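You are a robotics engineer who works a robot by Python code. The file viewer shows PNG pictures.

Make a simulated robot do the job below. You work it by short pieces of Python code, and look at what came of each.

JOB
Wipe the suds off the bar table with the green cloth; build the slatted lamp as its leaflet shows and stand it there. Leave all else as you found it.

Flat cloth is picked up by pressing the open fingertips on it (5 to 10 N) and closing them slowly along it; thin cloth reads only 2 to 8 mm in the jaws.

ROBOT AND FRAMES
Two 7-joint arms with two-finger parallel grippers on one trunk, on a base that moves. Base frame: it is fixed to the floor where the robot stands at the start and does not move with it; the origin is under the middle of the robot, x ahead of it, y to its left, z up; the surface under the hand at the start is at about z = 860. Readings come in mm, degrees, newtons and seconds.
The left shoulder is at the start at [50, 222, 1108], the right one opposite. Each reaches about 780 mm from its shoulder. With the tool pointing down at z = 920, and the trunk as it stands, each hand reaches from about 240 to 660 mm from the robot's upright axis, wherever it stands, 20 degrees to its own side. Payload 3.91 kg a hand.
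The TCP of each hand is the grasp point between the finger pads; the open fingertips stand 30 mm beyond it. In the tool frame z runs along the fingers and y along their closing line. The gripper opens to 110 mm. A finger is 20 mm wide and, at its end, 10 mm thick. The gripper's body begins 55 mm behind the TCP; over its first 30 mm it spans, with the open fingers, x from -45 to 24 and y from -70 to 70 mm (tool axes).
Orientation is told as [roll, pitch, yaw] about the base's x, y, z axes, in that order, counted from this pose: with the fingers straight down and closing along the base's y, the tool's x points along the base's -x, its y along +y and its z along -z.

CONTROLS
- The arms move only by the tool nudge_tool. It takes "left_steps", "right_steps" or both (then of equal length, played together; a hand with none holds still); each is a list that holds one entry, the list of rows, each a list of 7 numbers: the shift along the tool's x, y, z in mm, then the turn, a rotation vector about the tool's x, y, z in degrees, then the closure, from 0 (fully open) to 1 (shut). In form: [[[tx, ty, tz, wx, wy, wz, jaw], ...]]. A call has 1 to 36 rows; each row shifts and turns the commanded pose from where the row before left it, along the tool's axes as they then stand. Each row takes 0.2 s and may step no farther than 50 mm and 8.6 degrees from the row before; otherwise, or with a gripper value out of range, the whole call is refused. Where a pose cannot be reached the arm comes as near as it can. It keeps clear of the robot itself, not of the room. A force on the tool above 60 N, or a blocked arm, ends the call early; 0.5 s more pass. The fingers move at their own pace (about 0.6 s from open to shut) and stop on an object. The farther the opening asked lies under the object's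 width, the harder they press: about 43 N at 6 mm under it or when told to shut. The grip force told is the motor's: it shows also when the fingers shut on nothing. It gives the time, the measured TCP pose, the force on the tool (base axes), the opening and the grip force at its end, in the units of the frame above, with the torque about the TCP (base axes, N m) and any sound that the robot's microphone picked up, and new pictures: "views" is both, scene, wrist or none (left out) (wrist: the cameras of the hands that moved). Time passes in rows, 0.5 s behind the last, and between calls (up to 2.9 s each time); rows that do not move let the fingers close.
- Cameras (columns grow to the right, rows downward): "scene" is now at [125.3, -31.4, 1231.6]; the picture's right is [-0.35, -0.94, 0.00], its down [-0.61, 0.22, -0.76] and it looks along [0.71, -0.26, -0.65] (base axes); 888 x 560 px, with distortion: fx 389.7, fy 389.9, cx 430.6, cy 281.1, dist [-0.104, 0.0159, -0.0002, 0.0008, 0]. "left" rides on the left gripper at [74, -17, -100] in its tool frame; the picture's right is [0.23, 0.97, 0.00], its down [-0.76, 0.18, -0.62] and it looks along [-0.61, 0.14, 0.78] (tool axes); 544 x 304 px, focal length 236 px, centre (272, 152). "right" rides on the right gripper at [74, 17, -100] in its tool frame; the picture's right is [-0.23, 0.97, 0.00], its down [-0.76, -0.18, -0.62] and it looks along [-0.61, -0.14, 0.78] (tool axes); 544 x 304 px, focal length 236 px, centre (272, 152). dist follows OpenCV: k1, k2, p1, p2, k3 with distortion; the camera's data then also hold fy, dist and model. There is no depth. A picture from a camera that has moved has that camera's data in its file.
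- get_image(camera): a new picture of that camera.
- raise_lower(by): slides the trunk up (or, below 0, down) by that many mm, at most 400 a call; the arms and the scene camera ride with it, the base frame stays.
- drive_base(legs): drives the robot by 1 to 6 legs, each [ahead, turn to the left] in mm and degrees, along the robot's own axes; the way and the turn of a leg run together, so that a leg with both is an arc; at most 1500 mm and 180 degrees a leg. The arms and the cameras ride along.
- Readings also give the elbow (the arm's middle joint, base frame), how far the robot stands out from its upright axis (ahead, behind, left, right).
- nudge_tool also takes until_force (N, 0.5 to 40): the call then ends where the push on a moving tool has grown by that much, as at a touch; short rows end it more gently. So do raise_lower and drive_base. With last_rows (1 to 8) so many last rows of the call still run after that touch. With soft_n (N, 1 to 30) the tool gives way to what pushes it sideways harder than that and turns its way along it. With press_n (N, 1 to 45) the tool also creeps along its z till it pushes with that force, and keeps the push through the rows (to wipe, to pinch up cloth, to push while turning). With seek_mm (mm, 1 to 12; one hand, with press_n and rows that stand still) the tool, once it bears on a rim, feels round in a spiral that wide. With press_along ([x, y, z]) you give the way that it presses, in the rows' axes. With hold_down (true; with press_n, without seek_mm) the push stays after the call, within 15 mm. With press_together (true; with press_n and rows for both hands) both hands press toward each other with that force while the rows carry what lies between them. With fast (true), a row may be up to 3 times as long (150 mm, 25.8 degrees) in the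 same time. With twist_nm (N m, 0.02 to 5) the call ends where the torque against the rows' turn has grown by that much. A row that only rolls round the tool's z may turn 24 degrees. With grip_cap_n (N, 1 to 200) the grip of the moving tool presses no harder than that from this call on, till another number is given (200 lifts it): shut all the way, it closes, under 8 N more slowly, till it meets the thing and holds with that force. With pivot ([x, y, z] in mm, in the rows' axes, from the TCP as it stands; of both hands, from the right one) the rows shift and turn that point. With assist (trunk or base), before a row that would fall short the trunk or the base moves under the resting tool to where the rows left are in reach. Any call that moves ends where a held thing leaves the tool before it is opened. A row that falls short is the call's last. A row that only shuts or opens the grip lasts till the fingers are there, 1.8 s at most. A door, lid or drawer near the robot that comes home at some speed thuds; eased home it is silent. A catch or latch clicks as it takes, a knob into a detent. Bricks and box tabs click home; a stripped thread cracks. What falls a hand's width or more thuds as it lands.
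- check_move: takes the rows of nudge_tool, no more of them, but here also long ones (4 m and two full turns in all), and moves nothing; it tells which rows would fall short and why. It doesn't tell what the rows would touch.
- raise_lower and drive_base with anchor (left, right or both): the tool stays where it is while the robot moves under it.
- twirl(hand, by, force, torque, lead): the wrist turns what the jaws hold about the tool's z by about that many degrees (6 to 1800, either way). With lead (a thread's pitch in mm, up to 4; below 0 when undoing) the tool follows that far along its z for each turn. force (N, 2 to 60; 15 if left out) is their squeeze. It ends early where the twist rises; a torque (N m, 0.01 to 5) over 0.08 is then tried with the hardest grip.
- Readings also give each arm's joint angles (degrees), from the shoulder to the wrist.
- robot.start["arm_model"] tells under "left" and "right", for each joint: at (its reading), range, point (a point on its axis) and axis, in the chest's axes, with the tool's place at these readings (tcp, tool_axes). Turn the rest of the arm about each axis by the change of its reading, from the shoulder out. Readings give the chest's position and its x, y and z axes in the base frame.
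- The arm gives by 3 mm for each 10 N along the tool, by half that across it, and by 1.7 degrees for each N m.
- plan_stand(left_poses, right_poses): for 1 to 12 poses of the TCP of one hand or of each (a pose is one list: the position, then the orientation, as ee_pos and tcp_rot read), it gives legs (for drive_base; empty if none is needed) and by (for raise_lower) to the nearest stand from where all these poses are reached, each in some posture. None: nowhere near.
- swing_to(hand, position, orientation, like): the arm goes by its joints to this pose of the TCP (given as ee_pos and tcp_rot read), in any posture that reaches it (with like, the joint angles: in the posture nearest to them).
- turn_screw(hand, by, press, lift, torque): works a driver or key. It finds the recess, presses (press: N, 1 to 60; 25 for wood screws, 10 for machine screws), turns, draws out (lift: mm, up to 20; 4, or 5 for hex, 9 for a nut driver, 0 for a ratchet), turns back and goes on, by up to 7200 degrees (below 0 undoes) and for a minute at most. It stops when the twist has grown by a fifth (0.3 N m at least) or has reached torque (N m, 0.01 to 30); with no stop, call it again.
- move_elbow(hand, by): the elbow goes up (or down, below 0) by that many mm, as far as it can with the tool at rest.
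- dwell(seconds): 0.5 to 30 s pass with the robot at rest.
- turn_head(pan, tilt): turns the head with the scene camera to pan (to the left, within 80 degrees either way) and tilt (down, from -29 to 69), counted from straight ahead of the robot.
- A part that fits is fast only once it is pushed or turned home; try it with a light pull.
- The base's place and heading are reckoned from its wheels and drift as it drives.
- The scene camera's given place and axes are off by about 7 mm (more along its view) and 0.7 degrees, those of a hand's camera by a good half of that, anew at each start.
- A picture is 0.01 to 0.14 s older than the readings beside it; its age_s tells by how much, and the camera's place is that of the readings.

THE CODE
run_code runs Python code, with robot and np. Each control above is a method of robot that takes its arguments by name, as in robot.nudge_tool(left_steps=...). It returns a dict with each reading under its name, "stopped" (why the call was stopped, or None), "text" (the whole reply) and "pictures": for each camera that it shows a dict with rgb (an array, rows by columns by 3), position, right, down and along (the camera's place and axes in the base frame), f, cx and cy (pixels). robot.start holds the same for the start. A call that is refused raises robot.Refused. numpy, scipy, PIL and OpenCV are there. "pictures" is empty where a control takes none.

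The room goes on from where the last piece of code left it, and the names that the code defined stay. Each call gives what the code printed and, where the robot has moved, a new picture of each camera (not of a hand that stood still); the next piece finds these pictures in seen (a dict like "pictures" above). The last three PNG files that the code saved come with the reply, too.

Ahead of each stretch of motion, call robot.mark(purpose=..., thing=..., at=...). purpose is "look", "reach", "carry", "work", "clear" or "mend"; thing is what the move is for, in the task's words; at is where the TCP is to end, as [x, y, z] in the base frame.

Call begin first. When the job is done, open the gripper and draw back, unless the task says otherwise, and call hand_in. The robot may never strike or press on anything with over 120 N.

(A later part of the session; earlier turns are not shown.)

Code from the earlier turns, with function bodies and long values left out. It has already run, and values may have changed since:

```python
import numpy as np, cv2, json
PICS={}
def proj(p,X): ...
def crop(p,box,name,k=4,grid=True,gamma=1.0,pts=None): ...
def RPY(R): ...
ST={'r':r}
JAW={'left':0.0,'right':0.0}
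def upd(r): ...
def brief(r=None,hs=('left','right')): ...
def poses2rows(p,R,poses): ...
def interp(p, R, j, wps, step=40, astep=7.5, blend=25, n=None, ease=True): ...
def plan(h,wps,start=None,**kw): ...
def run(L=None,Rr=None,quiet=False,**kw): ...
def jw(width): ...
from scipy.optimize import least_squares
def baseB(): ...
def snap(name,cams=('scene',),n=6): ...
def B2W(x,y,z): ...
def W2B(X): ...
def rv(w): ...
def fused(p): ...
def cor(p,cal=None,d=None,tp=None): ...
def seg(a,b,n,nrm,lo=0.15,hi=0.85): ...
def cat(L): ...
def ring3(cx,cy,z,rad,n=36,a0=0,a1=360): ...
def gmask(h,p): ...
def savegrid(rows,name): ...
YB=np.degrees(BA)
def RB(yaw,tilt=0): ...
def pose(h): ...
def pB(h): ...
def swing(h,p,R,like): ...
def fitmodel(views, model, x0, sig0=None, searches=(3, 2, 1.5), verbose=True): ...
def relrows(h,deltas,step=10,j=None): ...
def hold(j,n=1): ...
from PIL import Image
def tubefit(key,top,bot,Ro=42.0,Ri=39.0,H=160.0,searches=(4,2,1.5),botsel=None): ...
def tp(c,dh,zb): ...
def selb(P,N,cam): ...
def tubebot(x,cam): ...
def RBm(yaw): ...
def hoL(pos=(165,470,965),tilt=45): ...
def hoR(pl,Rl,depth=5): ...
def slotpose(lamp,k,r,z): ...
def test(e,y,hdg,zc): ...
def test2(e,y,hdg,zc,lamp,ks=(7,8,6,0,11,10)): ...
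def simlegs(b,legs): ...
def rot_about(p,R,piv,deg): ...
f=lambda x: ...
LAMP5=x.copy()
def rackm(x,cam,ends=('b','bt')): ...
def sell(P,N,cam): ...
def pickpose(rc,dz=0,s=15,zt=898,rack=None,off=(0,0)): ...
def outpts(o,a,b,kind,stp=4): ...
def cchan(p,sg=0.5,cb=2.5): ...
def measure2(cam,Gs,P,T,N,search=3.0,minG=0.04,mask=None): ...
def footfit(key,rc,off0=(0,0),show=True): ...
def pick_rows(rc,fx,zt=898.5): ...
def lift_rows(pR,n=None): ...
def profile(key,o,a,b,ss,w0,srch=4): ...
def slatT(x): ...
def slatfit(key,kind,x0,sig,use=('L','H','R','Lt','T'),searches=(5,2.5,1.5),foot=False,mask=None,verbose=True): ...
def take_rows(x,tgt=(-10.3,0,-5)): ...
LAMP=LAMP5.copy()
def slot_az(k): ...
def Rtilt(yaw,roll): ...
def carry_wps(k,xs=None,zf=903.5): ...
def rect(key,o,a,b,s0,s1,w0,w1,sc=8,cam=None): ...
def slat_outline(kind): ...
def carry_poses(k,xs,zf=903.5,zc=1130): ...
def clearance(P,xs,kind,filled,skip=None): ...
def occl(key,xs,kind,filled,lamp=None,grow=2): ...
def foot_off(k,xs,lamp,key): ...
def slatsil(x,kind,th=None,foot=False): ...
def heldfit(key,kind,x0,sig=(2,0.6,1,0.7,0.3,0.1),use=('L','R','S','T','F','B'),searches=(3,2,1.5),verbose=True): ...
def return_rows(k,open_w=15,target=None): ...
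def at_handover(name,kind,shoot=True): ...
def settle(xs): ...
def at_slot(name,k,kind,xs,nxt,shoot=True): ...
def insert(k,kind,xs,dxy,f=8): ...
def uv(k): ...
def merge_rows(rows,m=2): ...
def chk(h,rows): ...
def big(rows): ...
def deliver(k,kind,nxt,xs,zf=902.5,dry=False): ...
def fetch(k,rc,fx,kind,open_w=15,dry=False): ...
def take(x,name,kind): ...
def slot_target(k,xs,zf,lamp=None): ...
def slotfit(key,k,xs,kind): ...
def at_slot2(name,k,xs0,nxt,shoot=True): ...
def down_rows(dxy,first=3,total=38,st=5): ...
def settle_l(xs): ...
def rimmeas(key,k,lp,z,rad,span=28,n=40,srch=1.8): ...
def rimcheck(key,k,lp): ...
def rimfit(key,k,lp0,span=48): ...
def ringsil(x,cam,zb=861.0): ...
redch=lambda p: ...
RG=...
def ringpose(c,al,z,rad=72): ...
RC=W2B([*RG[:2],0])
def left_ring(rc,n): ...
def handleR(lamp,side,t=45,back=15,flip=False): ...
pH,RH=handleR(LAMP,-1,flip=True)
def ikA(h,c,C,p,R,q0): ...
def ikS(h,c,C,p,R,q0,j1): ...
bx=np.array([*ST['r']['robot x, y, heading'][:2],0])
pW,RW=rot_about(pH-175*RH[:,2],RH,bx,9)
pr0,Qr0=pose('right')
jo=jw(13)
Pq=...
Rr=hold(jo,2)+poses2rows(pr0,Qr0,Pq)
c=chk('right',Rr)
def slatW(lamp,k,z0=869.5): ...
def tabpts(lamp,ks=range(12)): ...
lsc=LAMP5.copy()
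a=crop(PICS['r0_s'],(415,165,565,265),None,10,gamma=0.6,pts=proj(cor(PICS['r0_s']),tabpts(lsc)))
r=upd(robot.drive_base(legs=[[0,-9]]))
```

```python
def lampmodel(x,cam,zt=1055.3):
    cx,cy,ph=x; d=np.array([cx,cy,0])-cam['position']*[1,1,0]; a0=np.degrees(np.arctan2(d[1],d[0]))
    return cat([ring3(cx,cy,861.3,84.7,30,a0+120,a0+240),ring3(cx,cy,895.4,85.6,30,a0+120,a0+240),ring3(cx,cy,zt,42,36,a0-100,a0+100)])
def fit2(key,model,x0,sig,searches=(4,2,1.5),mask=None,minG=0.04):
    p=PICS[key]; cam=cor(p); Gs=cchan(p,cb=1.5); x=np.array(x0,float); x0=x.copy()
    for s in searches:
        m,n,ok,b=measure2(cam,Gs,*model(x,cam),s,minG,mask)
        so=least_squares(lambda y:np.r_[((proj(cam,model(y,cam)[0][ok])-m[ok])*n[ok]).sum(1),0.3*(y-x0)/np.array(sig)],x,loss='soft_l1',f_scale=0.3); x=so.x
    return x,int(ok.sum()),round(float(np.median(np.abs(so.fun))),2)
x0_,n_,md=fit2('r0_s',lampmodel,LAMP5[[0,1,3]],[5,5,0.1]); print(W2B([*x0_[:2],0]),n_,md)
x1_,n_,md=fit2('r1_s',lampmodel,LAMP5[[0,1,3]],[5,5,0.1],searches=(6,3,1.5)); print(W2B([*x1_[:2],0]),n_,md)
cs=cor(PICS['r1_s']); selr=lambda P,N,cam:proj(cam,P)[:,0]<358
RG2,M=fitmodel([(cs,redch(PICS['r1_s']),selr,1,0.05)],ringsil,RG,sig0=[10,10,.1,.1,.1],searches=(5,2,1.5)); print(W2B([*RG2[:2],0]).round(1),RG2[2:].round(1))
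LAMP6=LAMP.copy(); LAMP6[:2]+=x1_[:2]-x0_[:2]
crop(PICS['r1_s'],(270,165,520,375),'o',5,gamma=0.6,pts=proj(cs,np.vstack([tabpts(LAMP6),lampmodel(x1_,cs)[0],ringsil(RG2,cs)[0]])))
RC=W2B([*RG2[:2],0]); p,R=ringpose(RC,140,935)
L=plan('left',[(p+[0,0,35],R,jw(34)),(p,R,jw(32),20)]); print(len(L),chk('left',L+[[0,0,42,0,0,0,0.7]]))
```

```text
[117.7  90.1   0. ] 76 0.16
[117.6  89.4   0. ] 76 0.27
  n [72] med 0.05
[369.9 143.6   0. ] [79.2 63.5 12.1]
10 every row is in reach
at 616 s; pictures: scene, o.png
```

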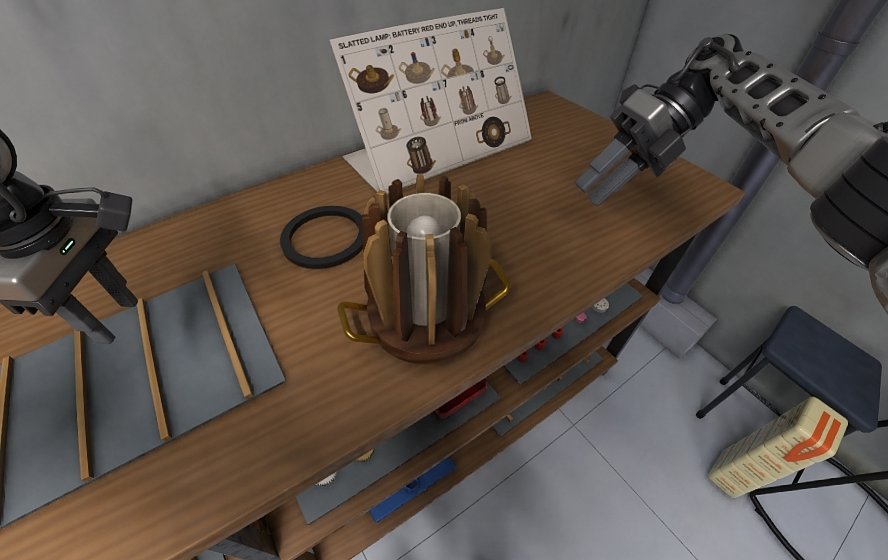

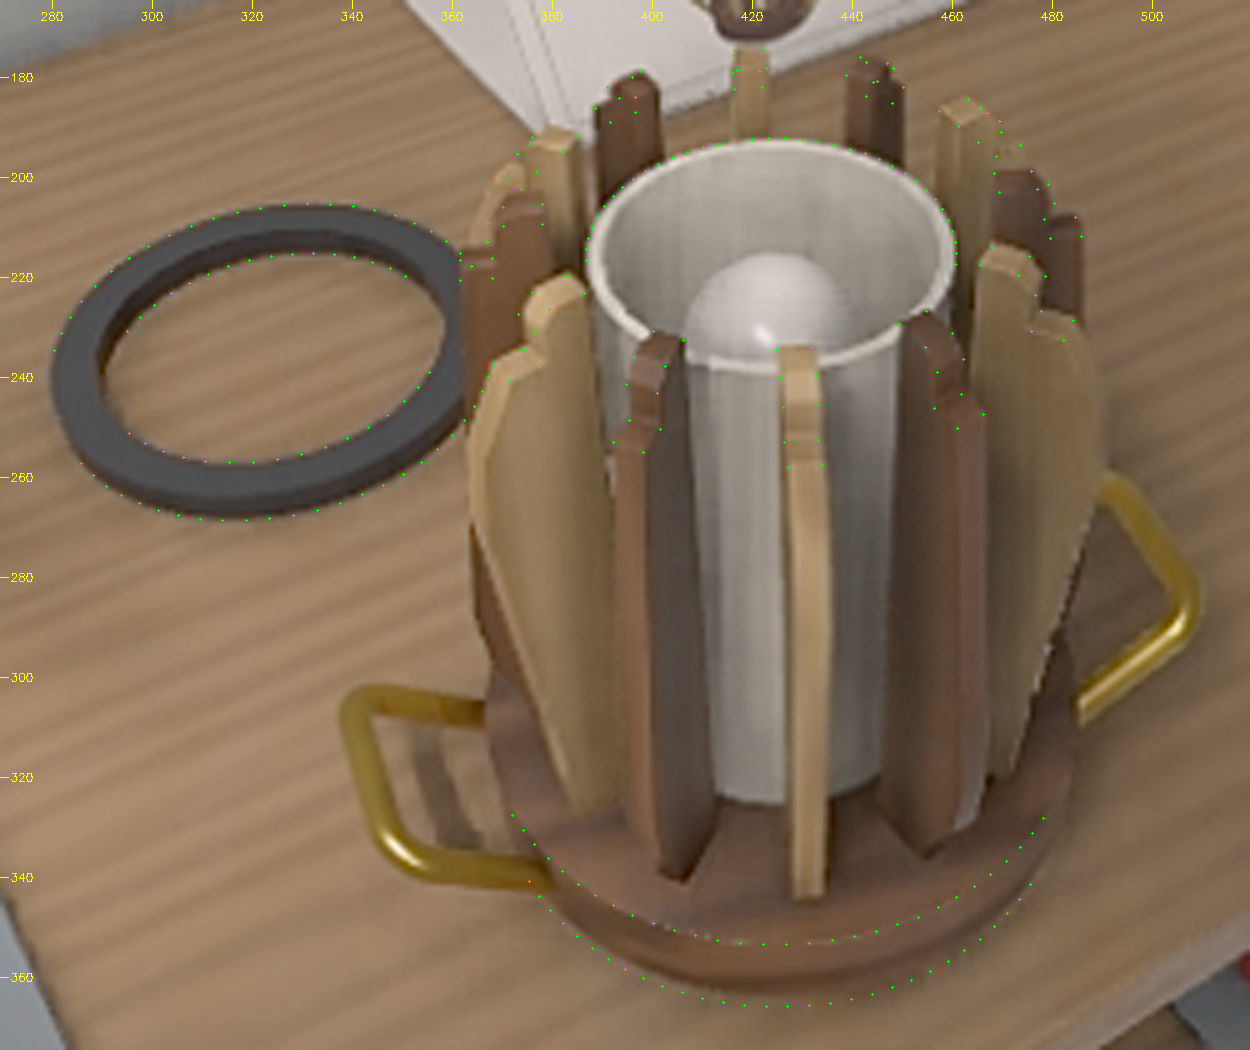

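```python
LAMP=LAMP6.copy(); LC=W2B(LAMP[:3])
r=run(L,None); print(pB('left')); snap('r2',('scene','left'),n=8); cl=cor(PICS['r2_l'])
crop(PICS['r2_l'],(60,0,400,190),'o',4,gamma=0.7,pts=proj(cl,np.vstack([ring3(RG2[0],RG2[1],z,r_,48)[0] for z,r_ in ((872,80),(872,64),(860,64))])));
```

```text
t 619.0 stopped None base [281.0, 221.8, -53.1] chest z 1216.6
  left [792.5, -122.5, 935.8] [0.2, 0.0, 31.1] F [-0.3, -0.5, -0.2] M [-0.01, 0.0, 0.02] w 32.6 0.0 q [69.1, 21.6, -63.7, 53.4, -116.4, 92.4, -69.2] el [723.9, 156.1, 1122.7]
  >> left joints allow a turn about the tool's z of: [100.0, -250.0]
  >> stops so far: 2
([315.6, 189.5, 935.2], [0.21, -0.06, 50.23])
at 619 s; pictures: scene, left, o.png
```

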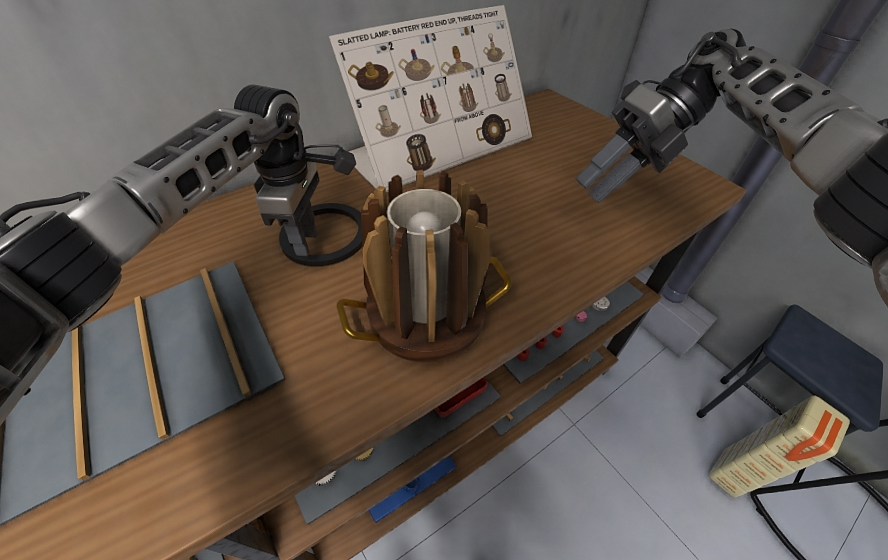

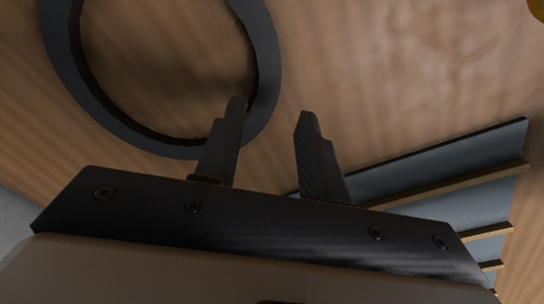

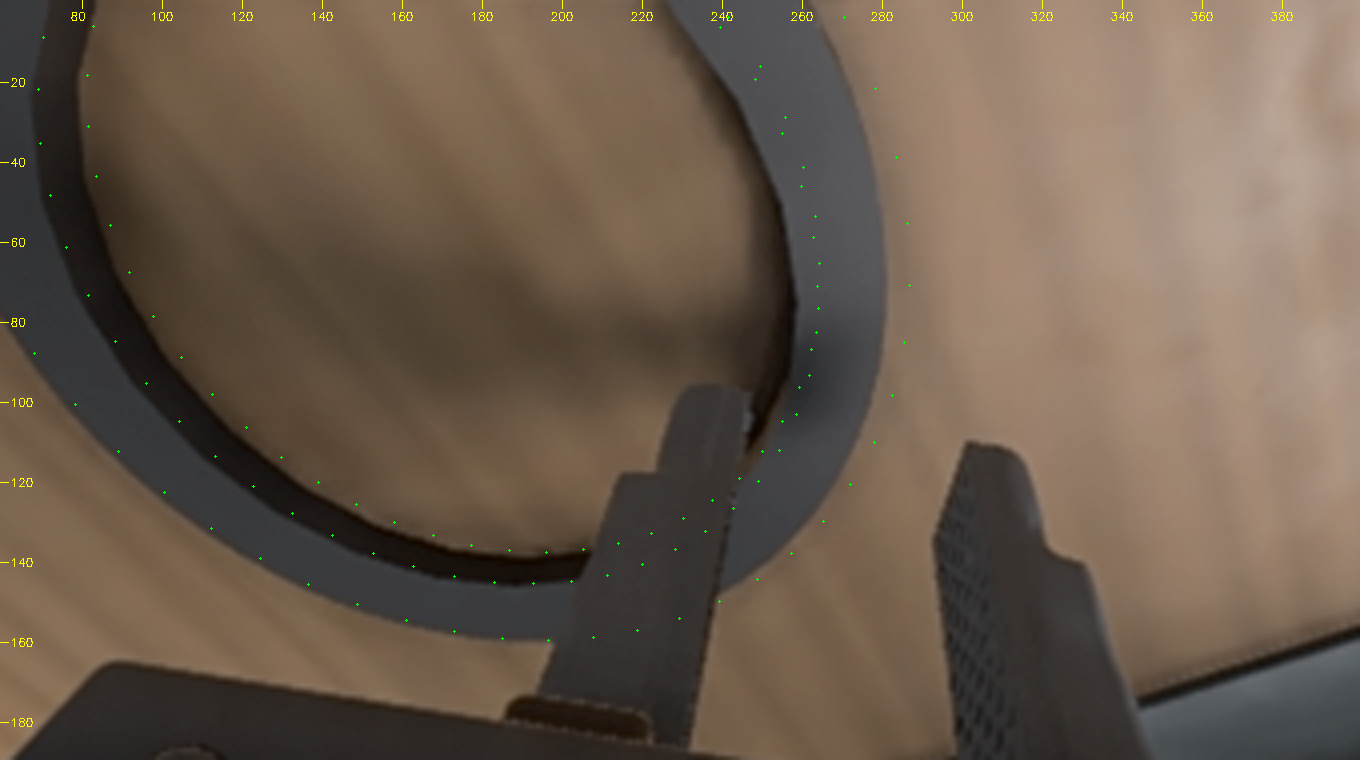

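```python
def ringm(x,cam,Ro=80.,Ri=64.,h=12.,n=72):
    # x: centre of the bottom face, tilt about base x, y ; only edges that show as outlines or as the inner top edge
    Q=rv([x[3],x[4],0]) if len(x)>3 else np.eye(3); c=np.array(x[:3]); a=np.linspace(0,2*np.pi,n,endpoint=False); N=np.stack([np.cos(a),np.sin(a),0*a],1)@Q.T; T=np.stack([-np.sin(a),np.cos(a),0*a],1)@Q.T; up=Q[:,2]
    return [(c+Ro*N+h*up,T,N),(c+Ro*N,T,N),(c+Ri*N+h*up,T,-N),(c+Ri*N,T,-N)]
def ringfit(key,x0,sig,Ro=80.,Ri=64.,searches=(7,3,1.5),mask=None,cam=None,parts=(0,1,2,3),verbose=True):
    p=PICS[key]; cam=cam or cor(p); Gs=cchan(p,cb=1.5); x=np.array(x0,float); x0=x.copy()
    if p['cam']!='scene': mask=gmask(p['cam'],p) if mask is None else mask|gmask(p['cam'],p)
    for s in searches:
        E=ringm(x,cam,Ro,Ri); face=[((cam['position']-P)*N).sum(1)/np.linalg.norm(cam['position']-P,axis=1) for P,T,N in E]
        vis=np.concatenate([(face[0]<-0.03)&(0 in parts),(face[1]>0.2)&(1 in parts),((face[2]<-0.03)|(face[2]>0.35))&(2 in parts),(face[3]>0.35)&(3 in parts)])
        m,n,ok,b=measure2(cam,Gs,*cat(E),s,0.05,mask); ok&=vis
        so=least_squares(lambda y:np.r_[((proj(cam,cat(ringm(y,cam,Ro,Ri))[0][ok])-m[ok])*n[ok]).sum(1),0.3*(y-x0)/np.array(sig)],x,loss='soft_l1',f_scale=0.3); x=so.x
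    res=so.fun[:ok.sum()]; pid=(np.arange(len(ok))//72)[ok]
    if verbose: print(key,'ring',W2B(x[:3]).round(1),x[3:].round(2),[(int((pid==i).sum()),round(float(np.median(res[pid==i])),2)) for i in range(4) if (pid==i).any()],'med',np.median(np.abs(res)).round(2))
    return x,proj(cam,cat(ringm(x,cam,Ro,Ri))[0][ok])
xr,q=ringfit('r2_l',[RG2[0],RG2[1],860],[10,10,3]); xr2,_=ringfit('r2_l',xr,[10,10,3],Ri=64.5,searches=(2,1.5))
crop(PICS['r2_l'],(30,0,330,190),'o',5,gamma=0.7,pts=q);
```

```text
r2_l ring [374.7 144.2 857.4] [] [(35, 0.05), (36, -0.23), (27, 0.43)] med 0.21
r2_l ring [375.1 144.5 856.7] [] [(35, -0.19), (36, -0.52), (27, 0.06)] med 0.28
at 619 s; pictures: o.png
```

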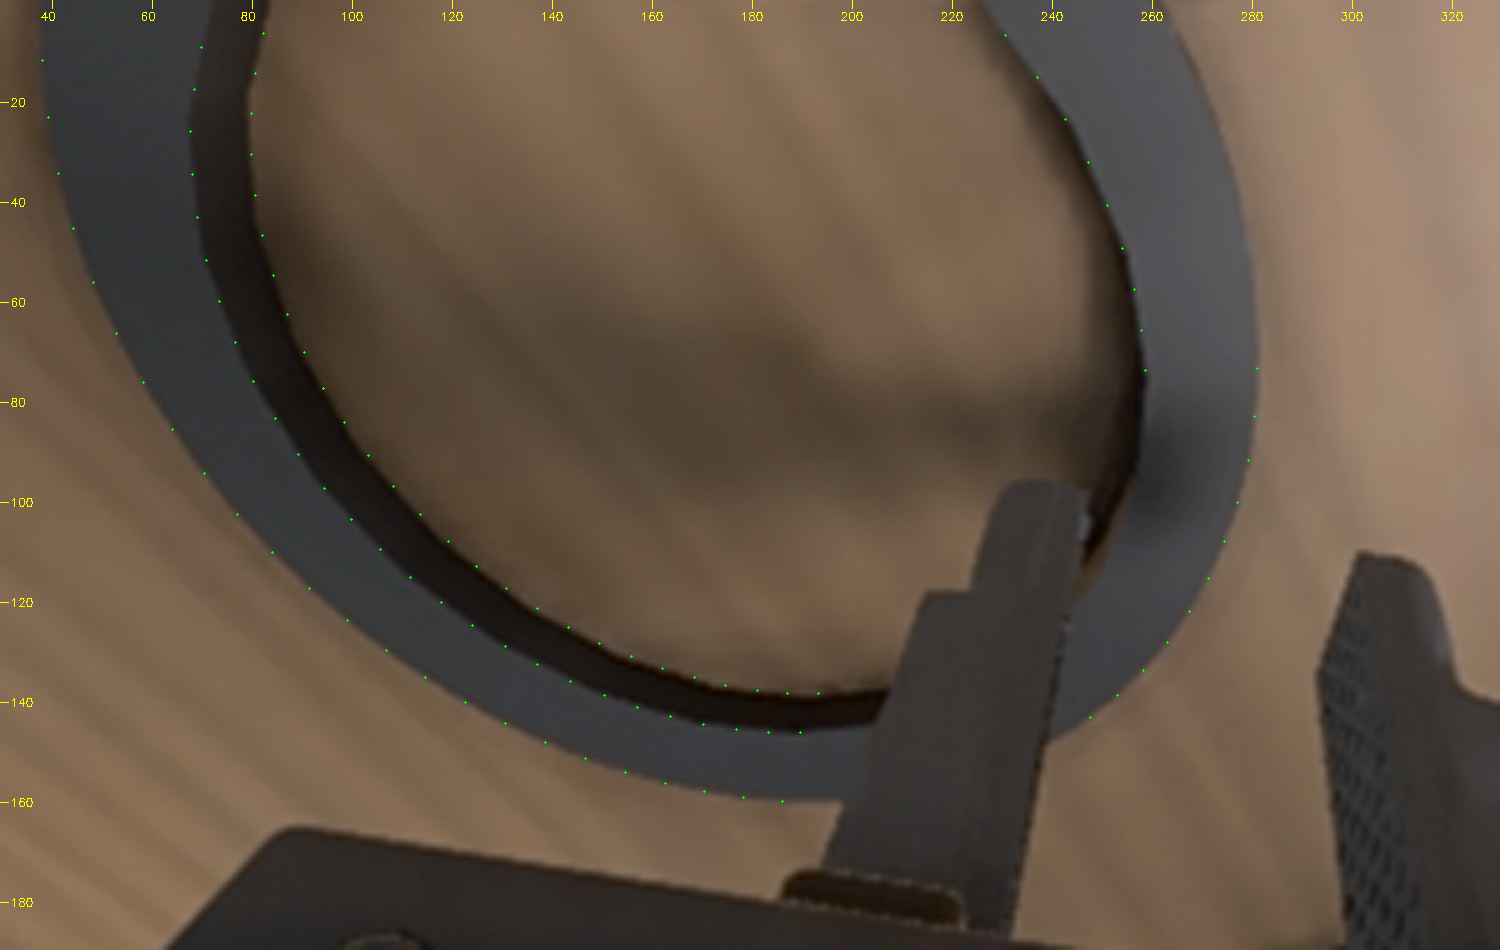

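```python
xr,q=ringfit('r2_l',[*xr[:2],859.8],[10,10,0.5],Ro=79.2,Ri=63.3,searches=(3,1.5)); RC=W2B(xr[:3])
p,R=ringpose(RC,140,894.3,rad=70.9); pl0,Ql0=pose('left'); jr=jw(30)
Pq=[(p+[0,0,24],R,jr),(p+[0,0,10],R,jr),(p+[0,0,2],R,jw(27)),(p,R,jw(25)),(p,R,jw(25))]
robot.mark(purpose='reach',thing='top ring',at=[float(v) for v in p])
r=run(poses2rows(pl0,Ql0,Pq)+hold(1.0,1),None); print(pB('left')); snap('r3',('scene','left'),n=6)
x3,q=ringfit('r3_l',[*xr,0,0],[3,3,1,1,1],Ro=79.2,Ri=63.3,searches=(4,2,1.5))
crop(PICS['r3_l'],(0,0,340,200),'o',4,gamma=0.7,pts=q);
```

```text
r2_l ring [373.7 143.9 859.2] [] [(35, 0.09), (36, -0.21), (27, 0.55)] med 0.21
t 620.6 stopped None base [281.0, 221.8, -53.1] chest z 1216.6
  left [795.1, -123.3, 893.9] [-0.2, -0.1, 30.6] F [0.4, 0.5, -0.2] M [0.01, 0.04, 0.07] w 14.2 43.3 q [66.4, 19.7, -65.1, 48.1, -117.4, 86.6, -72.2] el [717.5, 151.0, 1112.2]
  >> left joints allow a turn about the tool's z of: [100.0, -260.0]
  >> stops so far: 2
([318.4, 189.8, 894.2], [-0.2, -0.13, 49.67])
r3_l ring [372.9 143.3 859.7] [ 0.6 -0.3] [(11, 0.18), (32, -0.36), (32, 0.3)] med 0.31
at 621 s; pictures: scene, left, o.png
```

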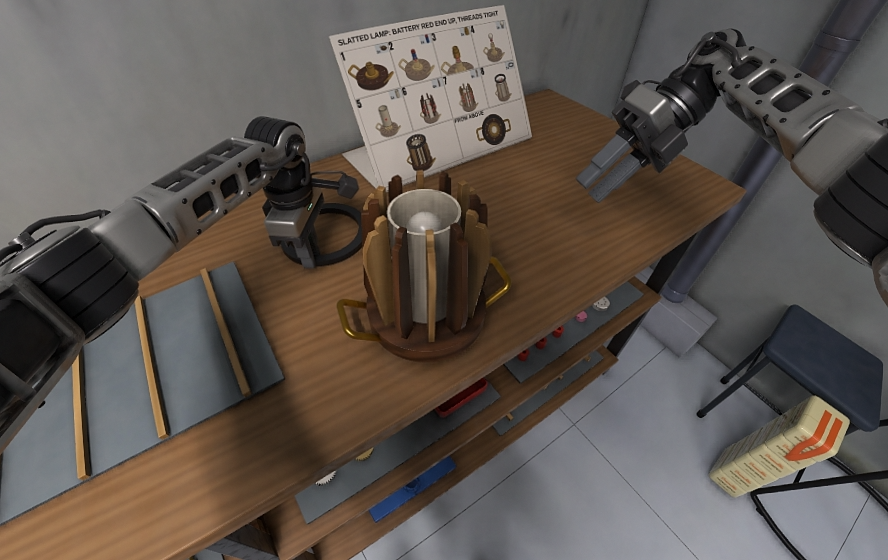

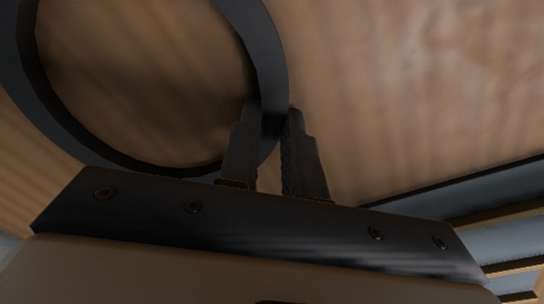

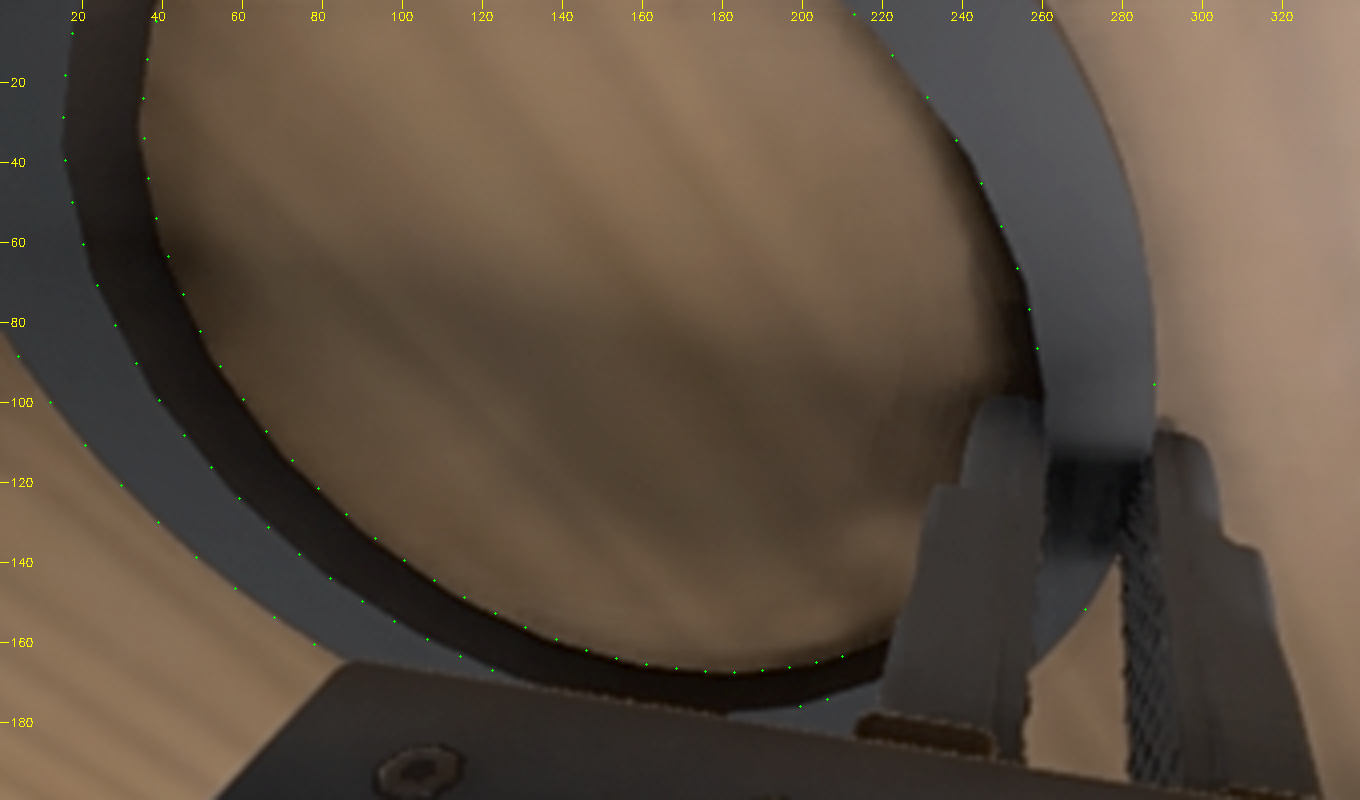

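```python
tl,Ql=pose('left'); RCT=Ql.T@(np.array([x3[0],x3[1],859.8])-tl); print(RCT.round(1))
def rp(c,al,zb):
    Q=rv([0,0,al-140])@Ql; return B2W(c[0],c[1],zb)-Q@RCT,Q,None
AL=0.5*(slot_az(2)+slot_az(3))-1.3; print(AL)
wps=[rp(RC,140,890)+(22,),rp([335,160],120,1060),rp([270,145],105,1094),rp(LC+[15,5,0],AL+2,1094),rp(LC,AL,1084)+(12,)]
L=plan('left',wps,step=36,astep=7,blend=22); c=chk('left',L); print(len(L),c)
if c.startswith('every'):
    robot.mark(purpose='carry',thing='top ring',at=[float(v) for v in rp(LC,AL,1055.5)[0]])
    r=run(L,None); print(pB('left')); snap('r4',('scene','left','right'),n=8)
    a=crop(PICS['r4_s'],(340,130,510,270),None,6,gamma=0.6); savegrid([[a]],'o')
```

```text
[  0.3 -71.6  34.7]
75.68363925835763
15 every row is in reach
t 624.1 stopped None base [281.0, 221.8, -53.1] chest z 1213.6
  left [611.7, -92.6, 1118.5] [-0.5, 0.0, -33.4] F [0.0, -1.0, -0.3] M [0.05, -0.04, -0.02] w 14.2 43.3 q [95.6, 25.1, -79.6, 91.9, -84.4, 102.0, -92.6] el [743.2, 160.1, 1243.0]
  >> left joints allow a turn about the tool's z of: [80.0, -270.0]
  >> stops so far: 2
([135.6, 158.1, 1117.9], [-0.54, -0.02, -14.36])
at 624 s; pictures: scene, left, o.png
```

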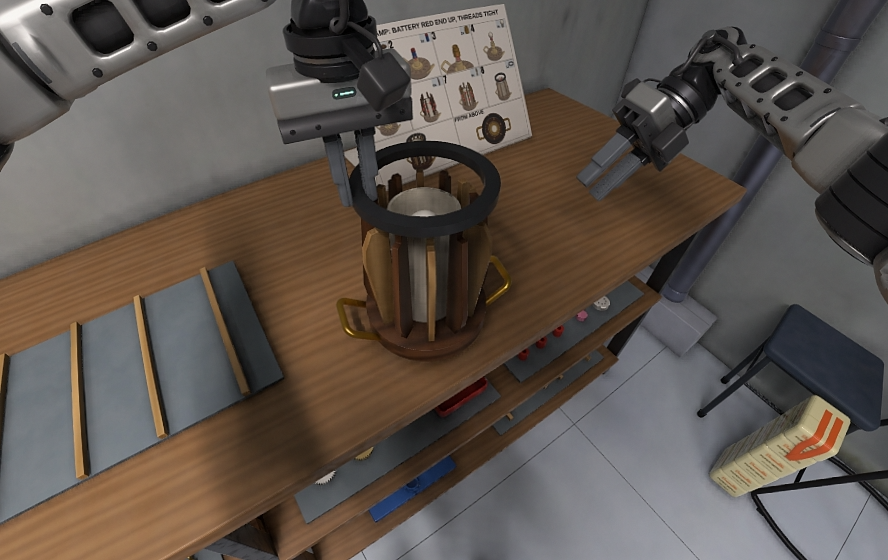

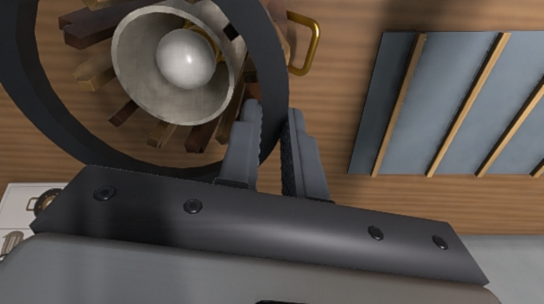

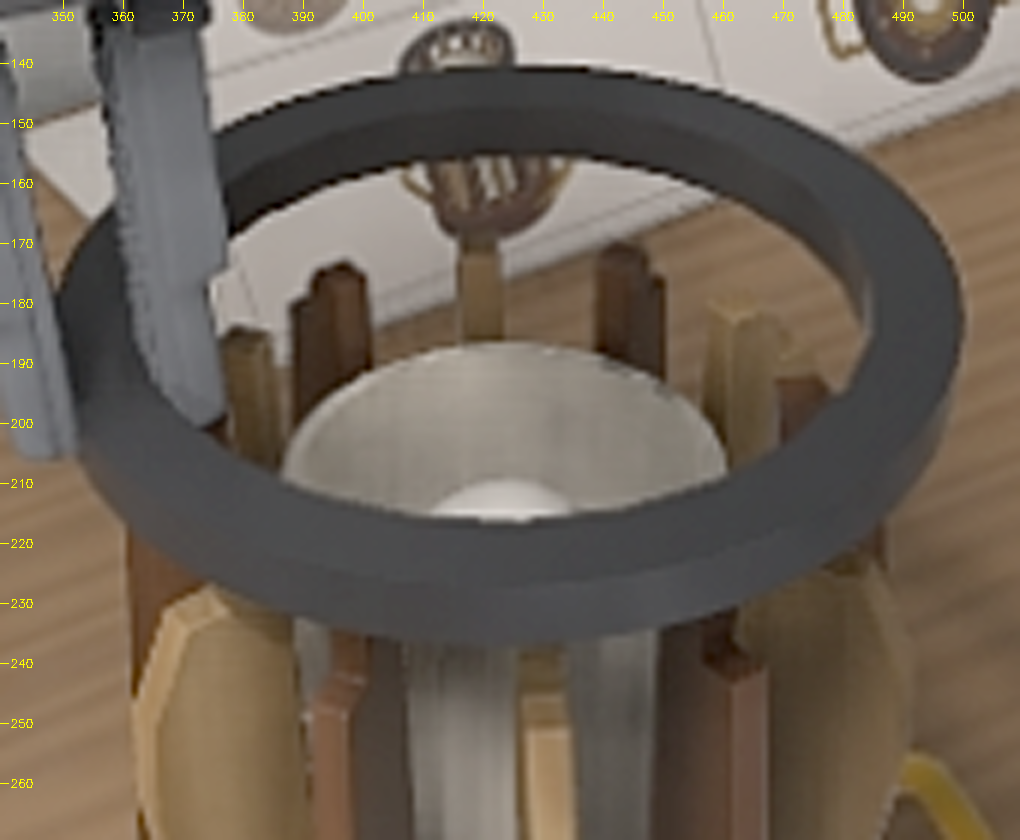

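```python
def tabedges(lamp,cam,ks,z0=869.5):
    L=[]
    for k in ks:
        o,a,b,c=slatW(lamp,k,z0); X=lambda s,w,t:o+s*a+w*b+t*3.5*c; d=cam['position']-X(195,5,0)
        sc=np.sign(d@c+1e-9); fb=d@b
        if fb<-12:      # seen from inside: inner face's two long edges
            L+=[seg(X(182,0,-sc),X(200,0,-sc),4,-sc*c),seg(X(186,12.5,sc),X(196,12.5,sc),3,b) if abs(d@c)>25 else seg(X(182,0,sc),X(200,0,sc),4,sc*c)]
        L+=[seg(X(200,0,-sc),X(200,8.6,-sc),3,-sc*c,0.2,0.8)]
        L+=[seg(X(200,8.6,-1),X(200,8.6,1),3,b,0.2,0.8)] if fb<0 else [seg(X(200,0,-1),X(200,0,1),3,-b,0.2,0.8)]
    return cat(L)
def ringmask(key,x,grow=2):
    p=PICS[key]; cam=cor(p); m=np.zeros(p['rgb'].shape[:2],np.uint8); E=ringm(x,cam,79.4,63.2); P=np.stack([e[0] for e in E],1)
    for i in range(72): cv2.fillConvexPoly(m,cv2.convexHull((proj(cam,np.vstack([P[i],P[(i+1)%72]]))*8).astype(np.int32)),1,shift=3)
    m=cv2.dilate(m,np.ones((2*grow+1,2*grow+1),np.uint8))>0
    return m|gmask(p['cam'],p) if p['cam']!='scene' else m
tl,Q4=fused(PICS['r4_l']); c4=tl+Q4@RCT; print('kin',W2B(c4).round(1))
ims=[]; OUT={}
ms=np.zeros((560,888),bool); ms[130:210,330:380]=True
for key,ks,box,k_,mk_ in (('r4_s',[9,10,11,0,1],(340,130,510,270),5,ms),('r4_l',[7,8,9,10,11,0,1,2],(0,0,300,200),3.5,None),('r4_r',[5,6,7,8,9,10],(30,0,200,140),5,None)):
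    xr_,q=ringfit(key,[*c4,0,0],[4,4,1 if key!='r4_r' else 3,1,1],Ro=79.2,Ri=63.3,searches=(4,2,1.5),mask=mk_); cam=cor(PICS[key]); m=ringmask(key,xr_)
    if mk_ is not None: m|=mk_
    def mod(x,cam):
        lp=[x[0],x[1],0,LAMP[3]]; a0=np.degrees(np.arctan2(*(np.array(x[:2])-cam['position'][:2])[::-1]))
        return cat([tabedges(lp,cam,ks,x[2]),ring3(x[0],x[1],x[2]+185.8,42,24,a0-70,a0+70)])
    xl_,n_,md=fit2(key,mod,[LAMP[0],LAMP[1],869.5],[4,4,0.7 if key!='r4_r' else 3],searches=(3,2,1.5),mask=m)
    print('   lamp',W2B(xl_).round(1),n_,md,'lamp-ring',(W2B(xl_+[0,0,200])-W2B(xr_[:3])).round(1)); OUT[key]=(xr_,xl_)
    im=crop(PICS[key],box,None,k_,gamma=0.6,pts=np.vstack([q,proj(cam,mod(xl_,cam)[0])])); ims.append(im)
Image.fromarray(ims[1]).save('o.png'); savegrid([[ims[0],ims[2]]],'o2')
```

```text
kin [ 117.5   88.5 1084. ]
r4_s ring [ 116.6   88.7 1083.6] [-0.3  0.1] [(28, 0.14), (25, 0.01), (50, -0.09), (26, 0.27)] med 0.19
   lamp [118.1  88.7 868.7] 73 0.23 lamp-ring [  1.6   0.1 -14.9]
r4_l ring [ 117.1   88.6 1084. ] [-0.3 -0.8] [(11, 0.39), (28, -0.19), (31, 0.33)] med 0.36
   lamp [118.5  88.9 869.4] 100 0.27 lamp-ring [  1.4   0.4 -14.6]
r4_r ring [ 119.    85.3 1084.5] [-0.7  0.4] [(32, 0.1), (26, -0.14), (43, 0.02)] med 0.16
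   lamp [117.2  95.  869.6] 54 0.22 lamp-ring [ -1.9   9.6 -14.9]
at 624 s; pictures: o.png, o2.png
```

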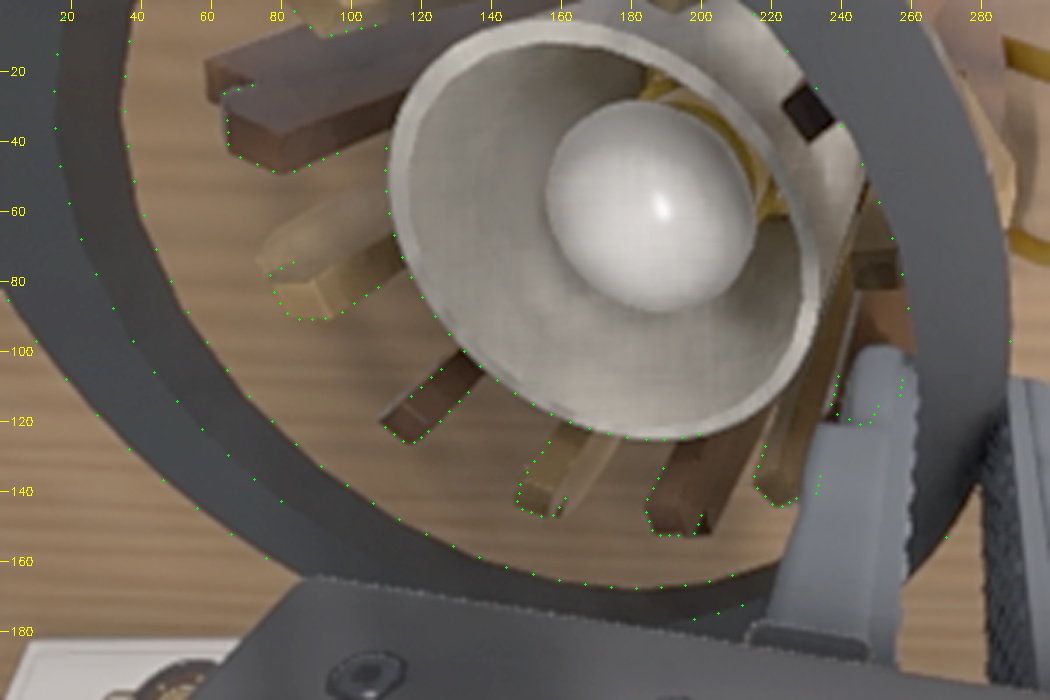

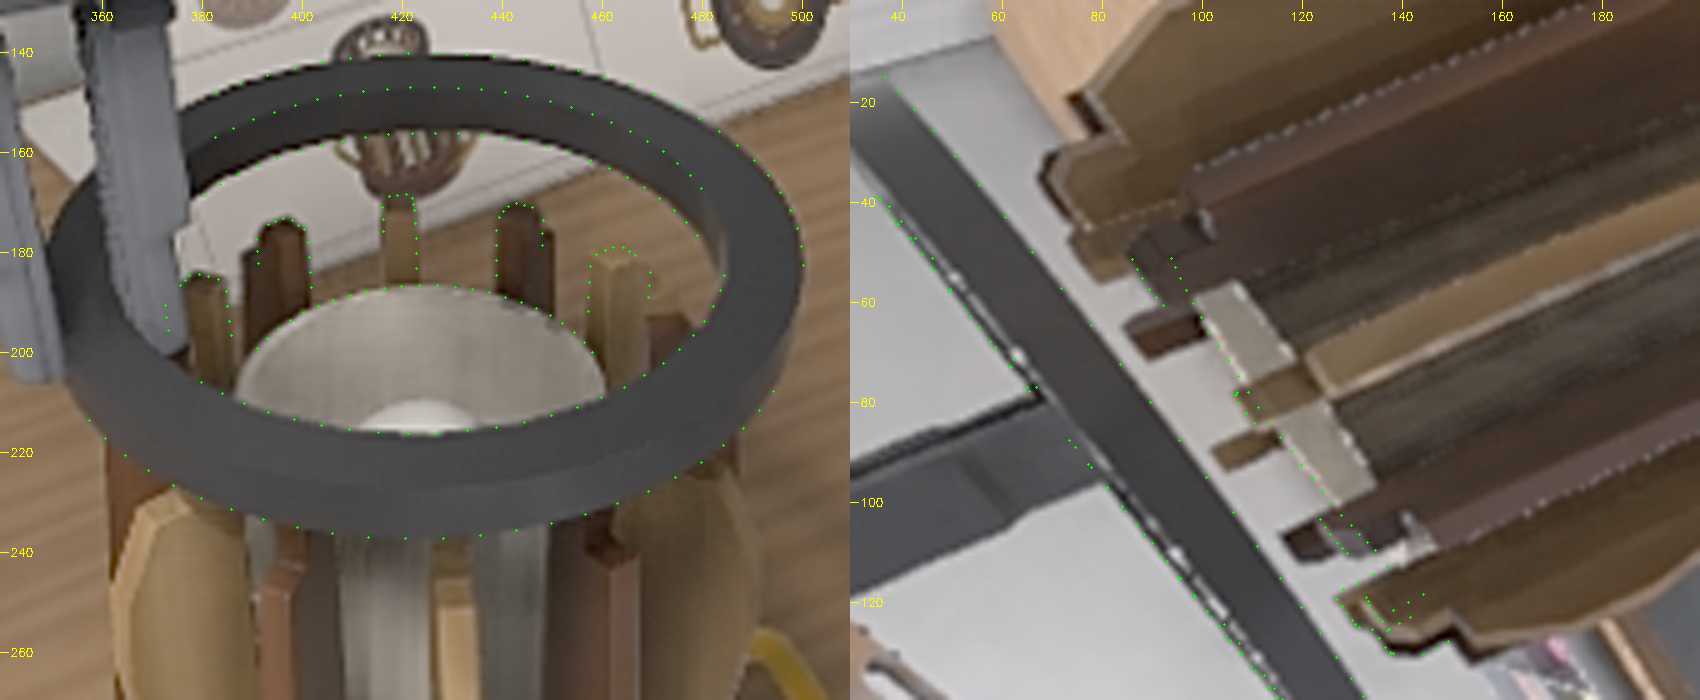

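```python
robot.mark(purpose='work',thing='top ring (seat on the slats)',at=[float(v) for v in rp(LC,AL,1055.5)[0]])
r=run(relrows('left',[(1.6,0.3,-6,7),(0,0,-6,6),(0,0,-22,3.7)]),None,until_force=6); print(pB('left')); tl,Q4=pose('left'); print('ring',W2B(tl+Q4@RCT).round(1)); snap('r5',('scene','left','right'),n=6)
a=crop(PICS['r5_s'],(340,140,510,280),None,5,gamma=0.6); b=crop(PICS['r5_r'],(30,0,200,140),None,5,gamma=0.6); savegrid([[a,b]],'o')
```

```text
t 626.4 stopped stopped in row 8 (left hand): the force on the tool changed by as much as was asked; the commanded pose now lies on the row's line, as far along as the tool got base [281.0, 221.8, -53.1] chest z 1213.6
  left [614.7, -94.8, 1091.7] [-0.5, -0.1, -33.3] F [0.2, -0.3, -0.2] M [0.08, -0.04, -0.01] w 14.2 42.7 q [92.9, 25.8, -81.1, 92.9, -86.9, 99.5, -92.8] el [740.5, 163.6, 1230.1]
  >> left joints allow a turn about the tool's z of: [70.0, -260.0]
  >> stops so far: 2
  >> stopped in row 8 (left hand): the force on the tool changed by as much as was asked; the commanded pose now lies on the row's line, as far along as the tool got
([139.0, 157.7, 1092.0], [-0.49, -0.03, -14.26])
ring [ 121.1   88.1 1057.9]
at 626 s; pictures: scene, left, o.png
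```

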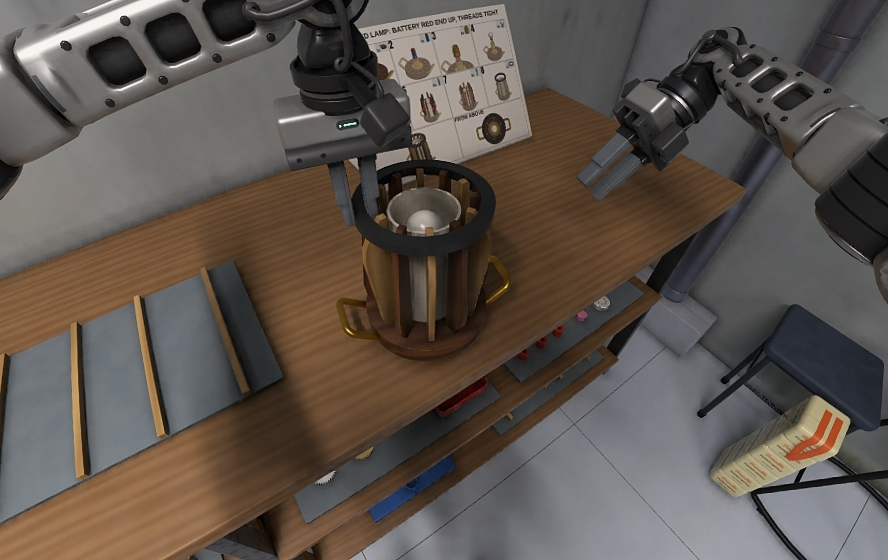

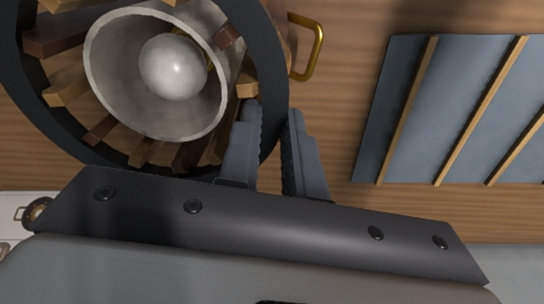

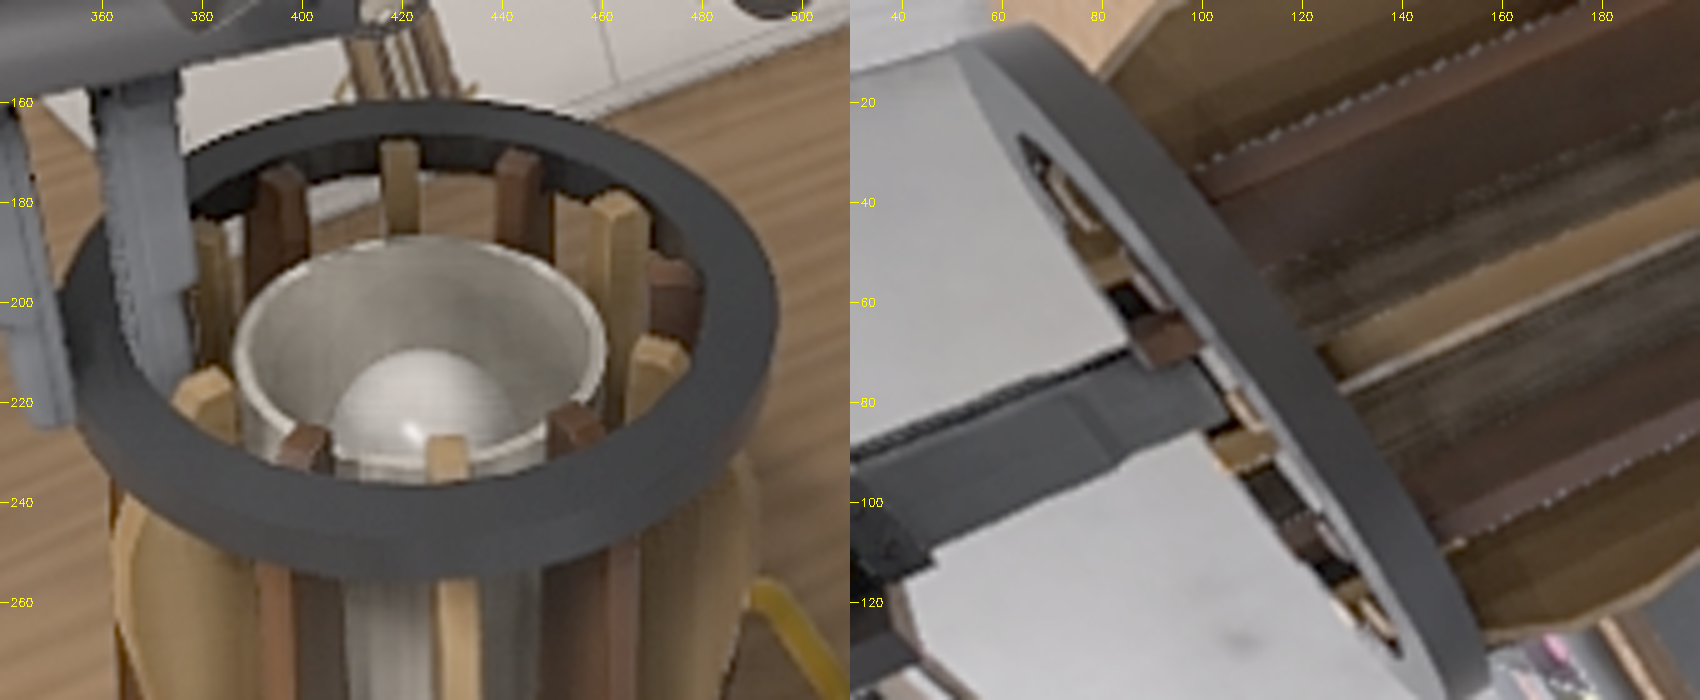

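```python
def ringcheck(name,c0,cams='srl'):
    out={}
    for cch,mk_,parts in (('s',ms2,(0,1)),('r',None,(0,1)),('l',None,(0,2))):
        if cch not in cams: continue
        key=name+'_'+cch; ref=OUT['r4_'+cch][0]
        x_,q=ringfit(key,[*(ref[:3]+c0-c4),ref[3],ref[4]],[2,2,3,2,2],Ro=79.2,Ri=63.3,searches=(4,2,1.5),mask=mk_,parts=parts); print('    moved',(W2B(x_[:3])-W2B(ref[:3])).round(1),'tilt change',(x_[3:]-ref[3:]).round(2)); out[cch]=(x_,q)
    return out
ms2=np.zeros((560,888),bool); ms2[130:228,330:380]=True
o_=ringcheck('r5',tl+Q4@RCT)
a=crop(PICS['r5_s'],(340,140,510,280),None,5,gamma=0.6,pts=o_['s'][1]); b=crop(PICS['r5_r'],(30,0,200,140),None,5,gamma=0.6,pts=o_['r'][1]); savegrid([[a,b]],'o')
crop(PICS['r5_l'],(0,0,320,200),'o2',5,gamma=0.55);
```

```text
r5_s ring [ 119.6   88.5 1056.2] [-0.4  0. ] [(28, 0.01), (25, 0.01)] med 0.08
    moved [  3.   -0.1 -27.4] tilt change [-0.1 -0.1]
r5_r ring [ 119.2   87.7 1057.2] [-0.8  0.3] [(34, 0.01), (26, -0.09)] med 0.39
    moved [  0.2   2.4 -27.2] tilt change [-0.1 -0.2]
r5_l ring [ 120.7   88.3 1057.6] [-0.2 -0.4] [(11, 0.0), (31, -0.02)] med 0.16
    moved [  3.6  -0.3 -26.4] tilt change [0.  0.4]
at 626 s; pictures: o.png, o2.png
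```

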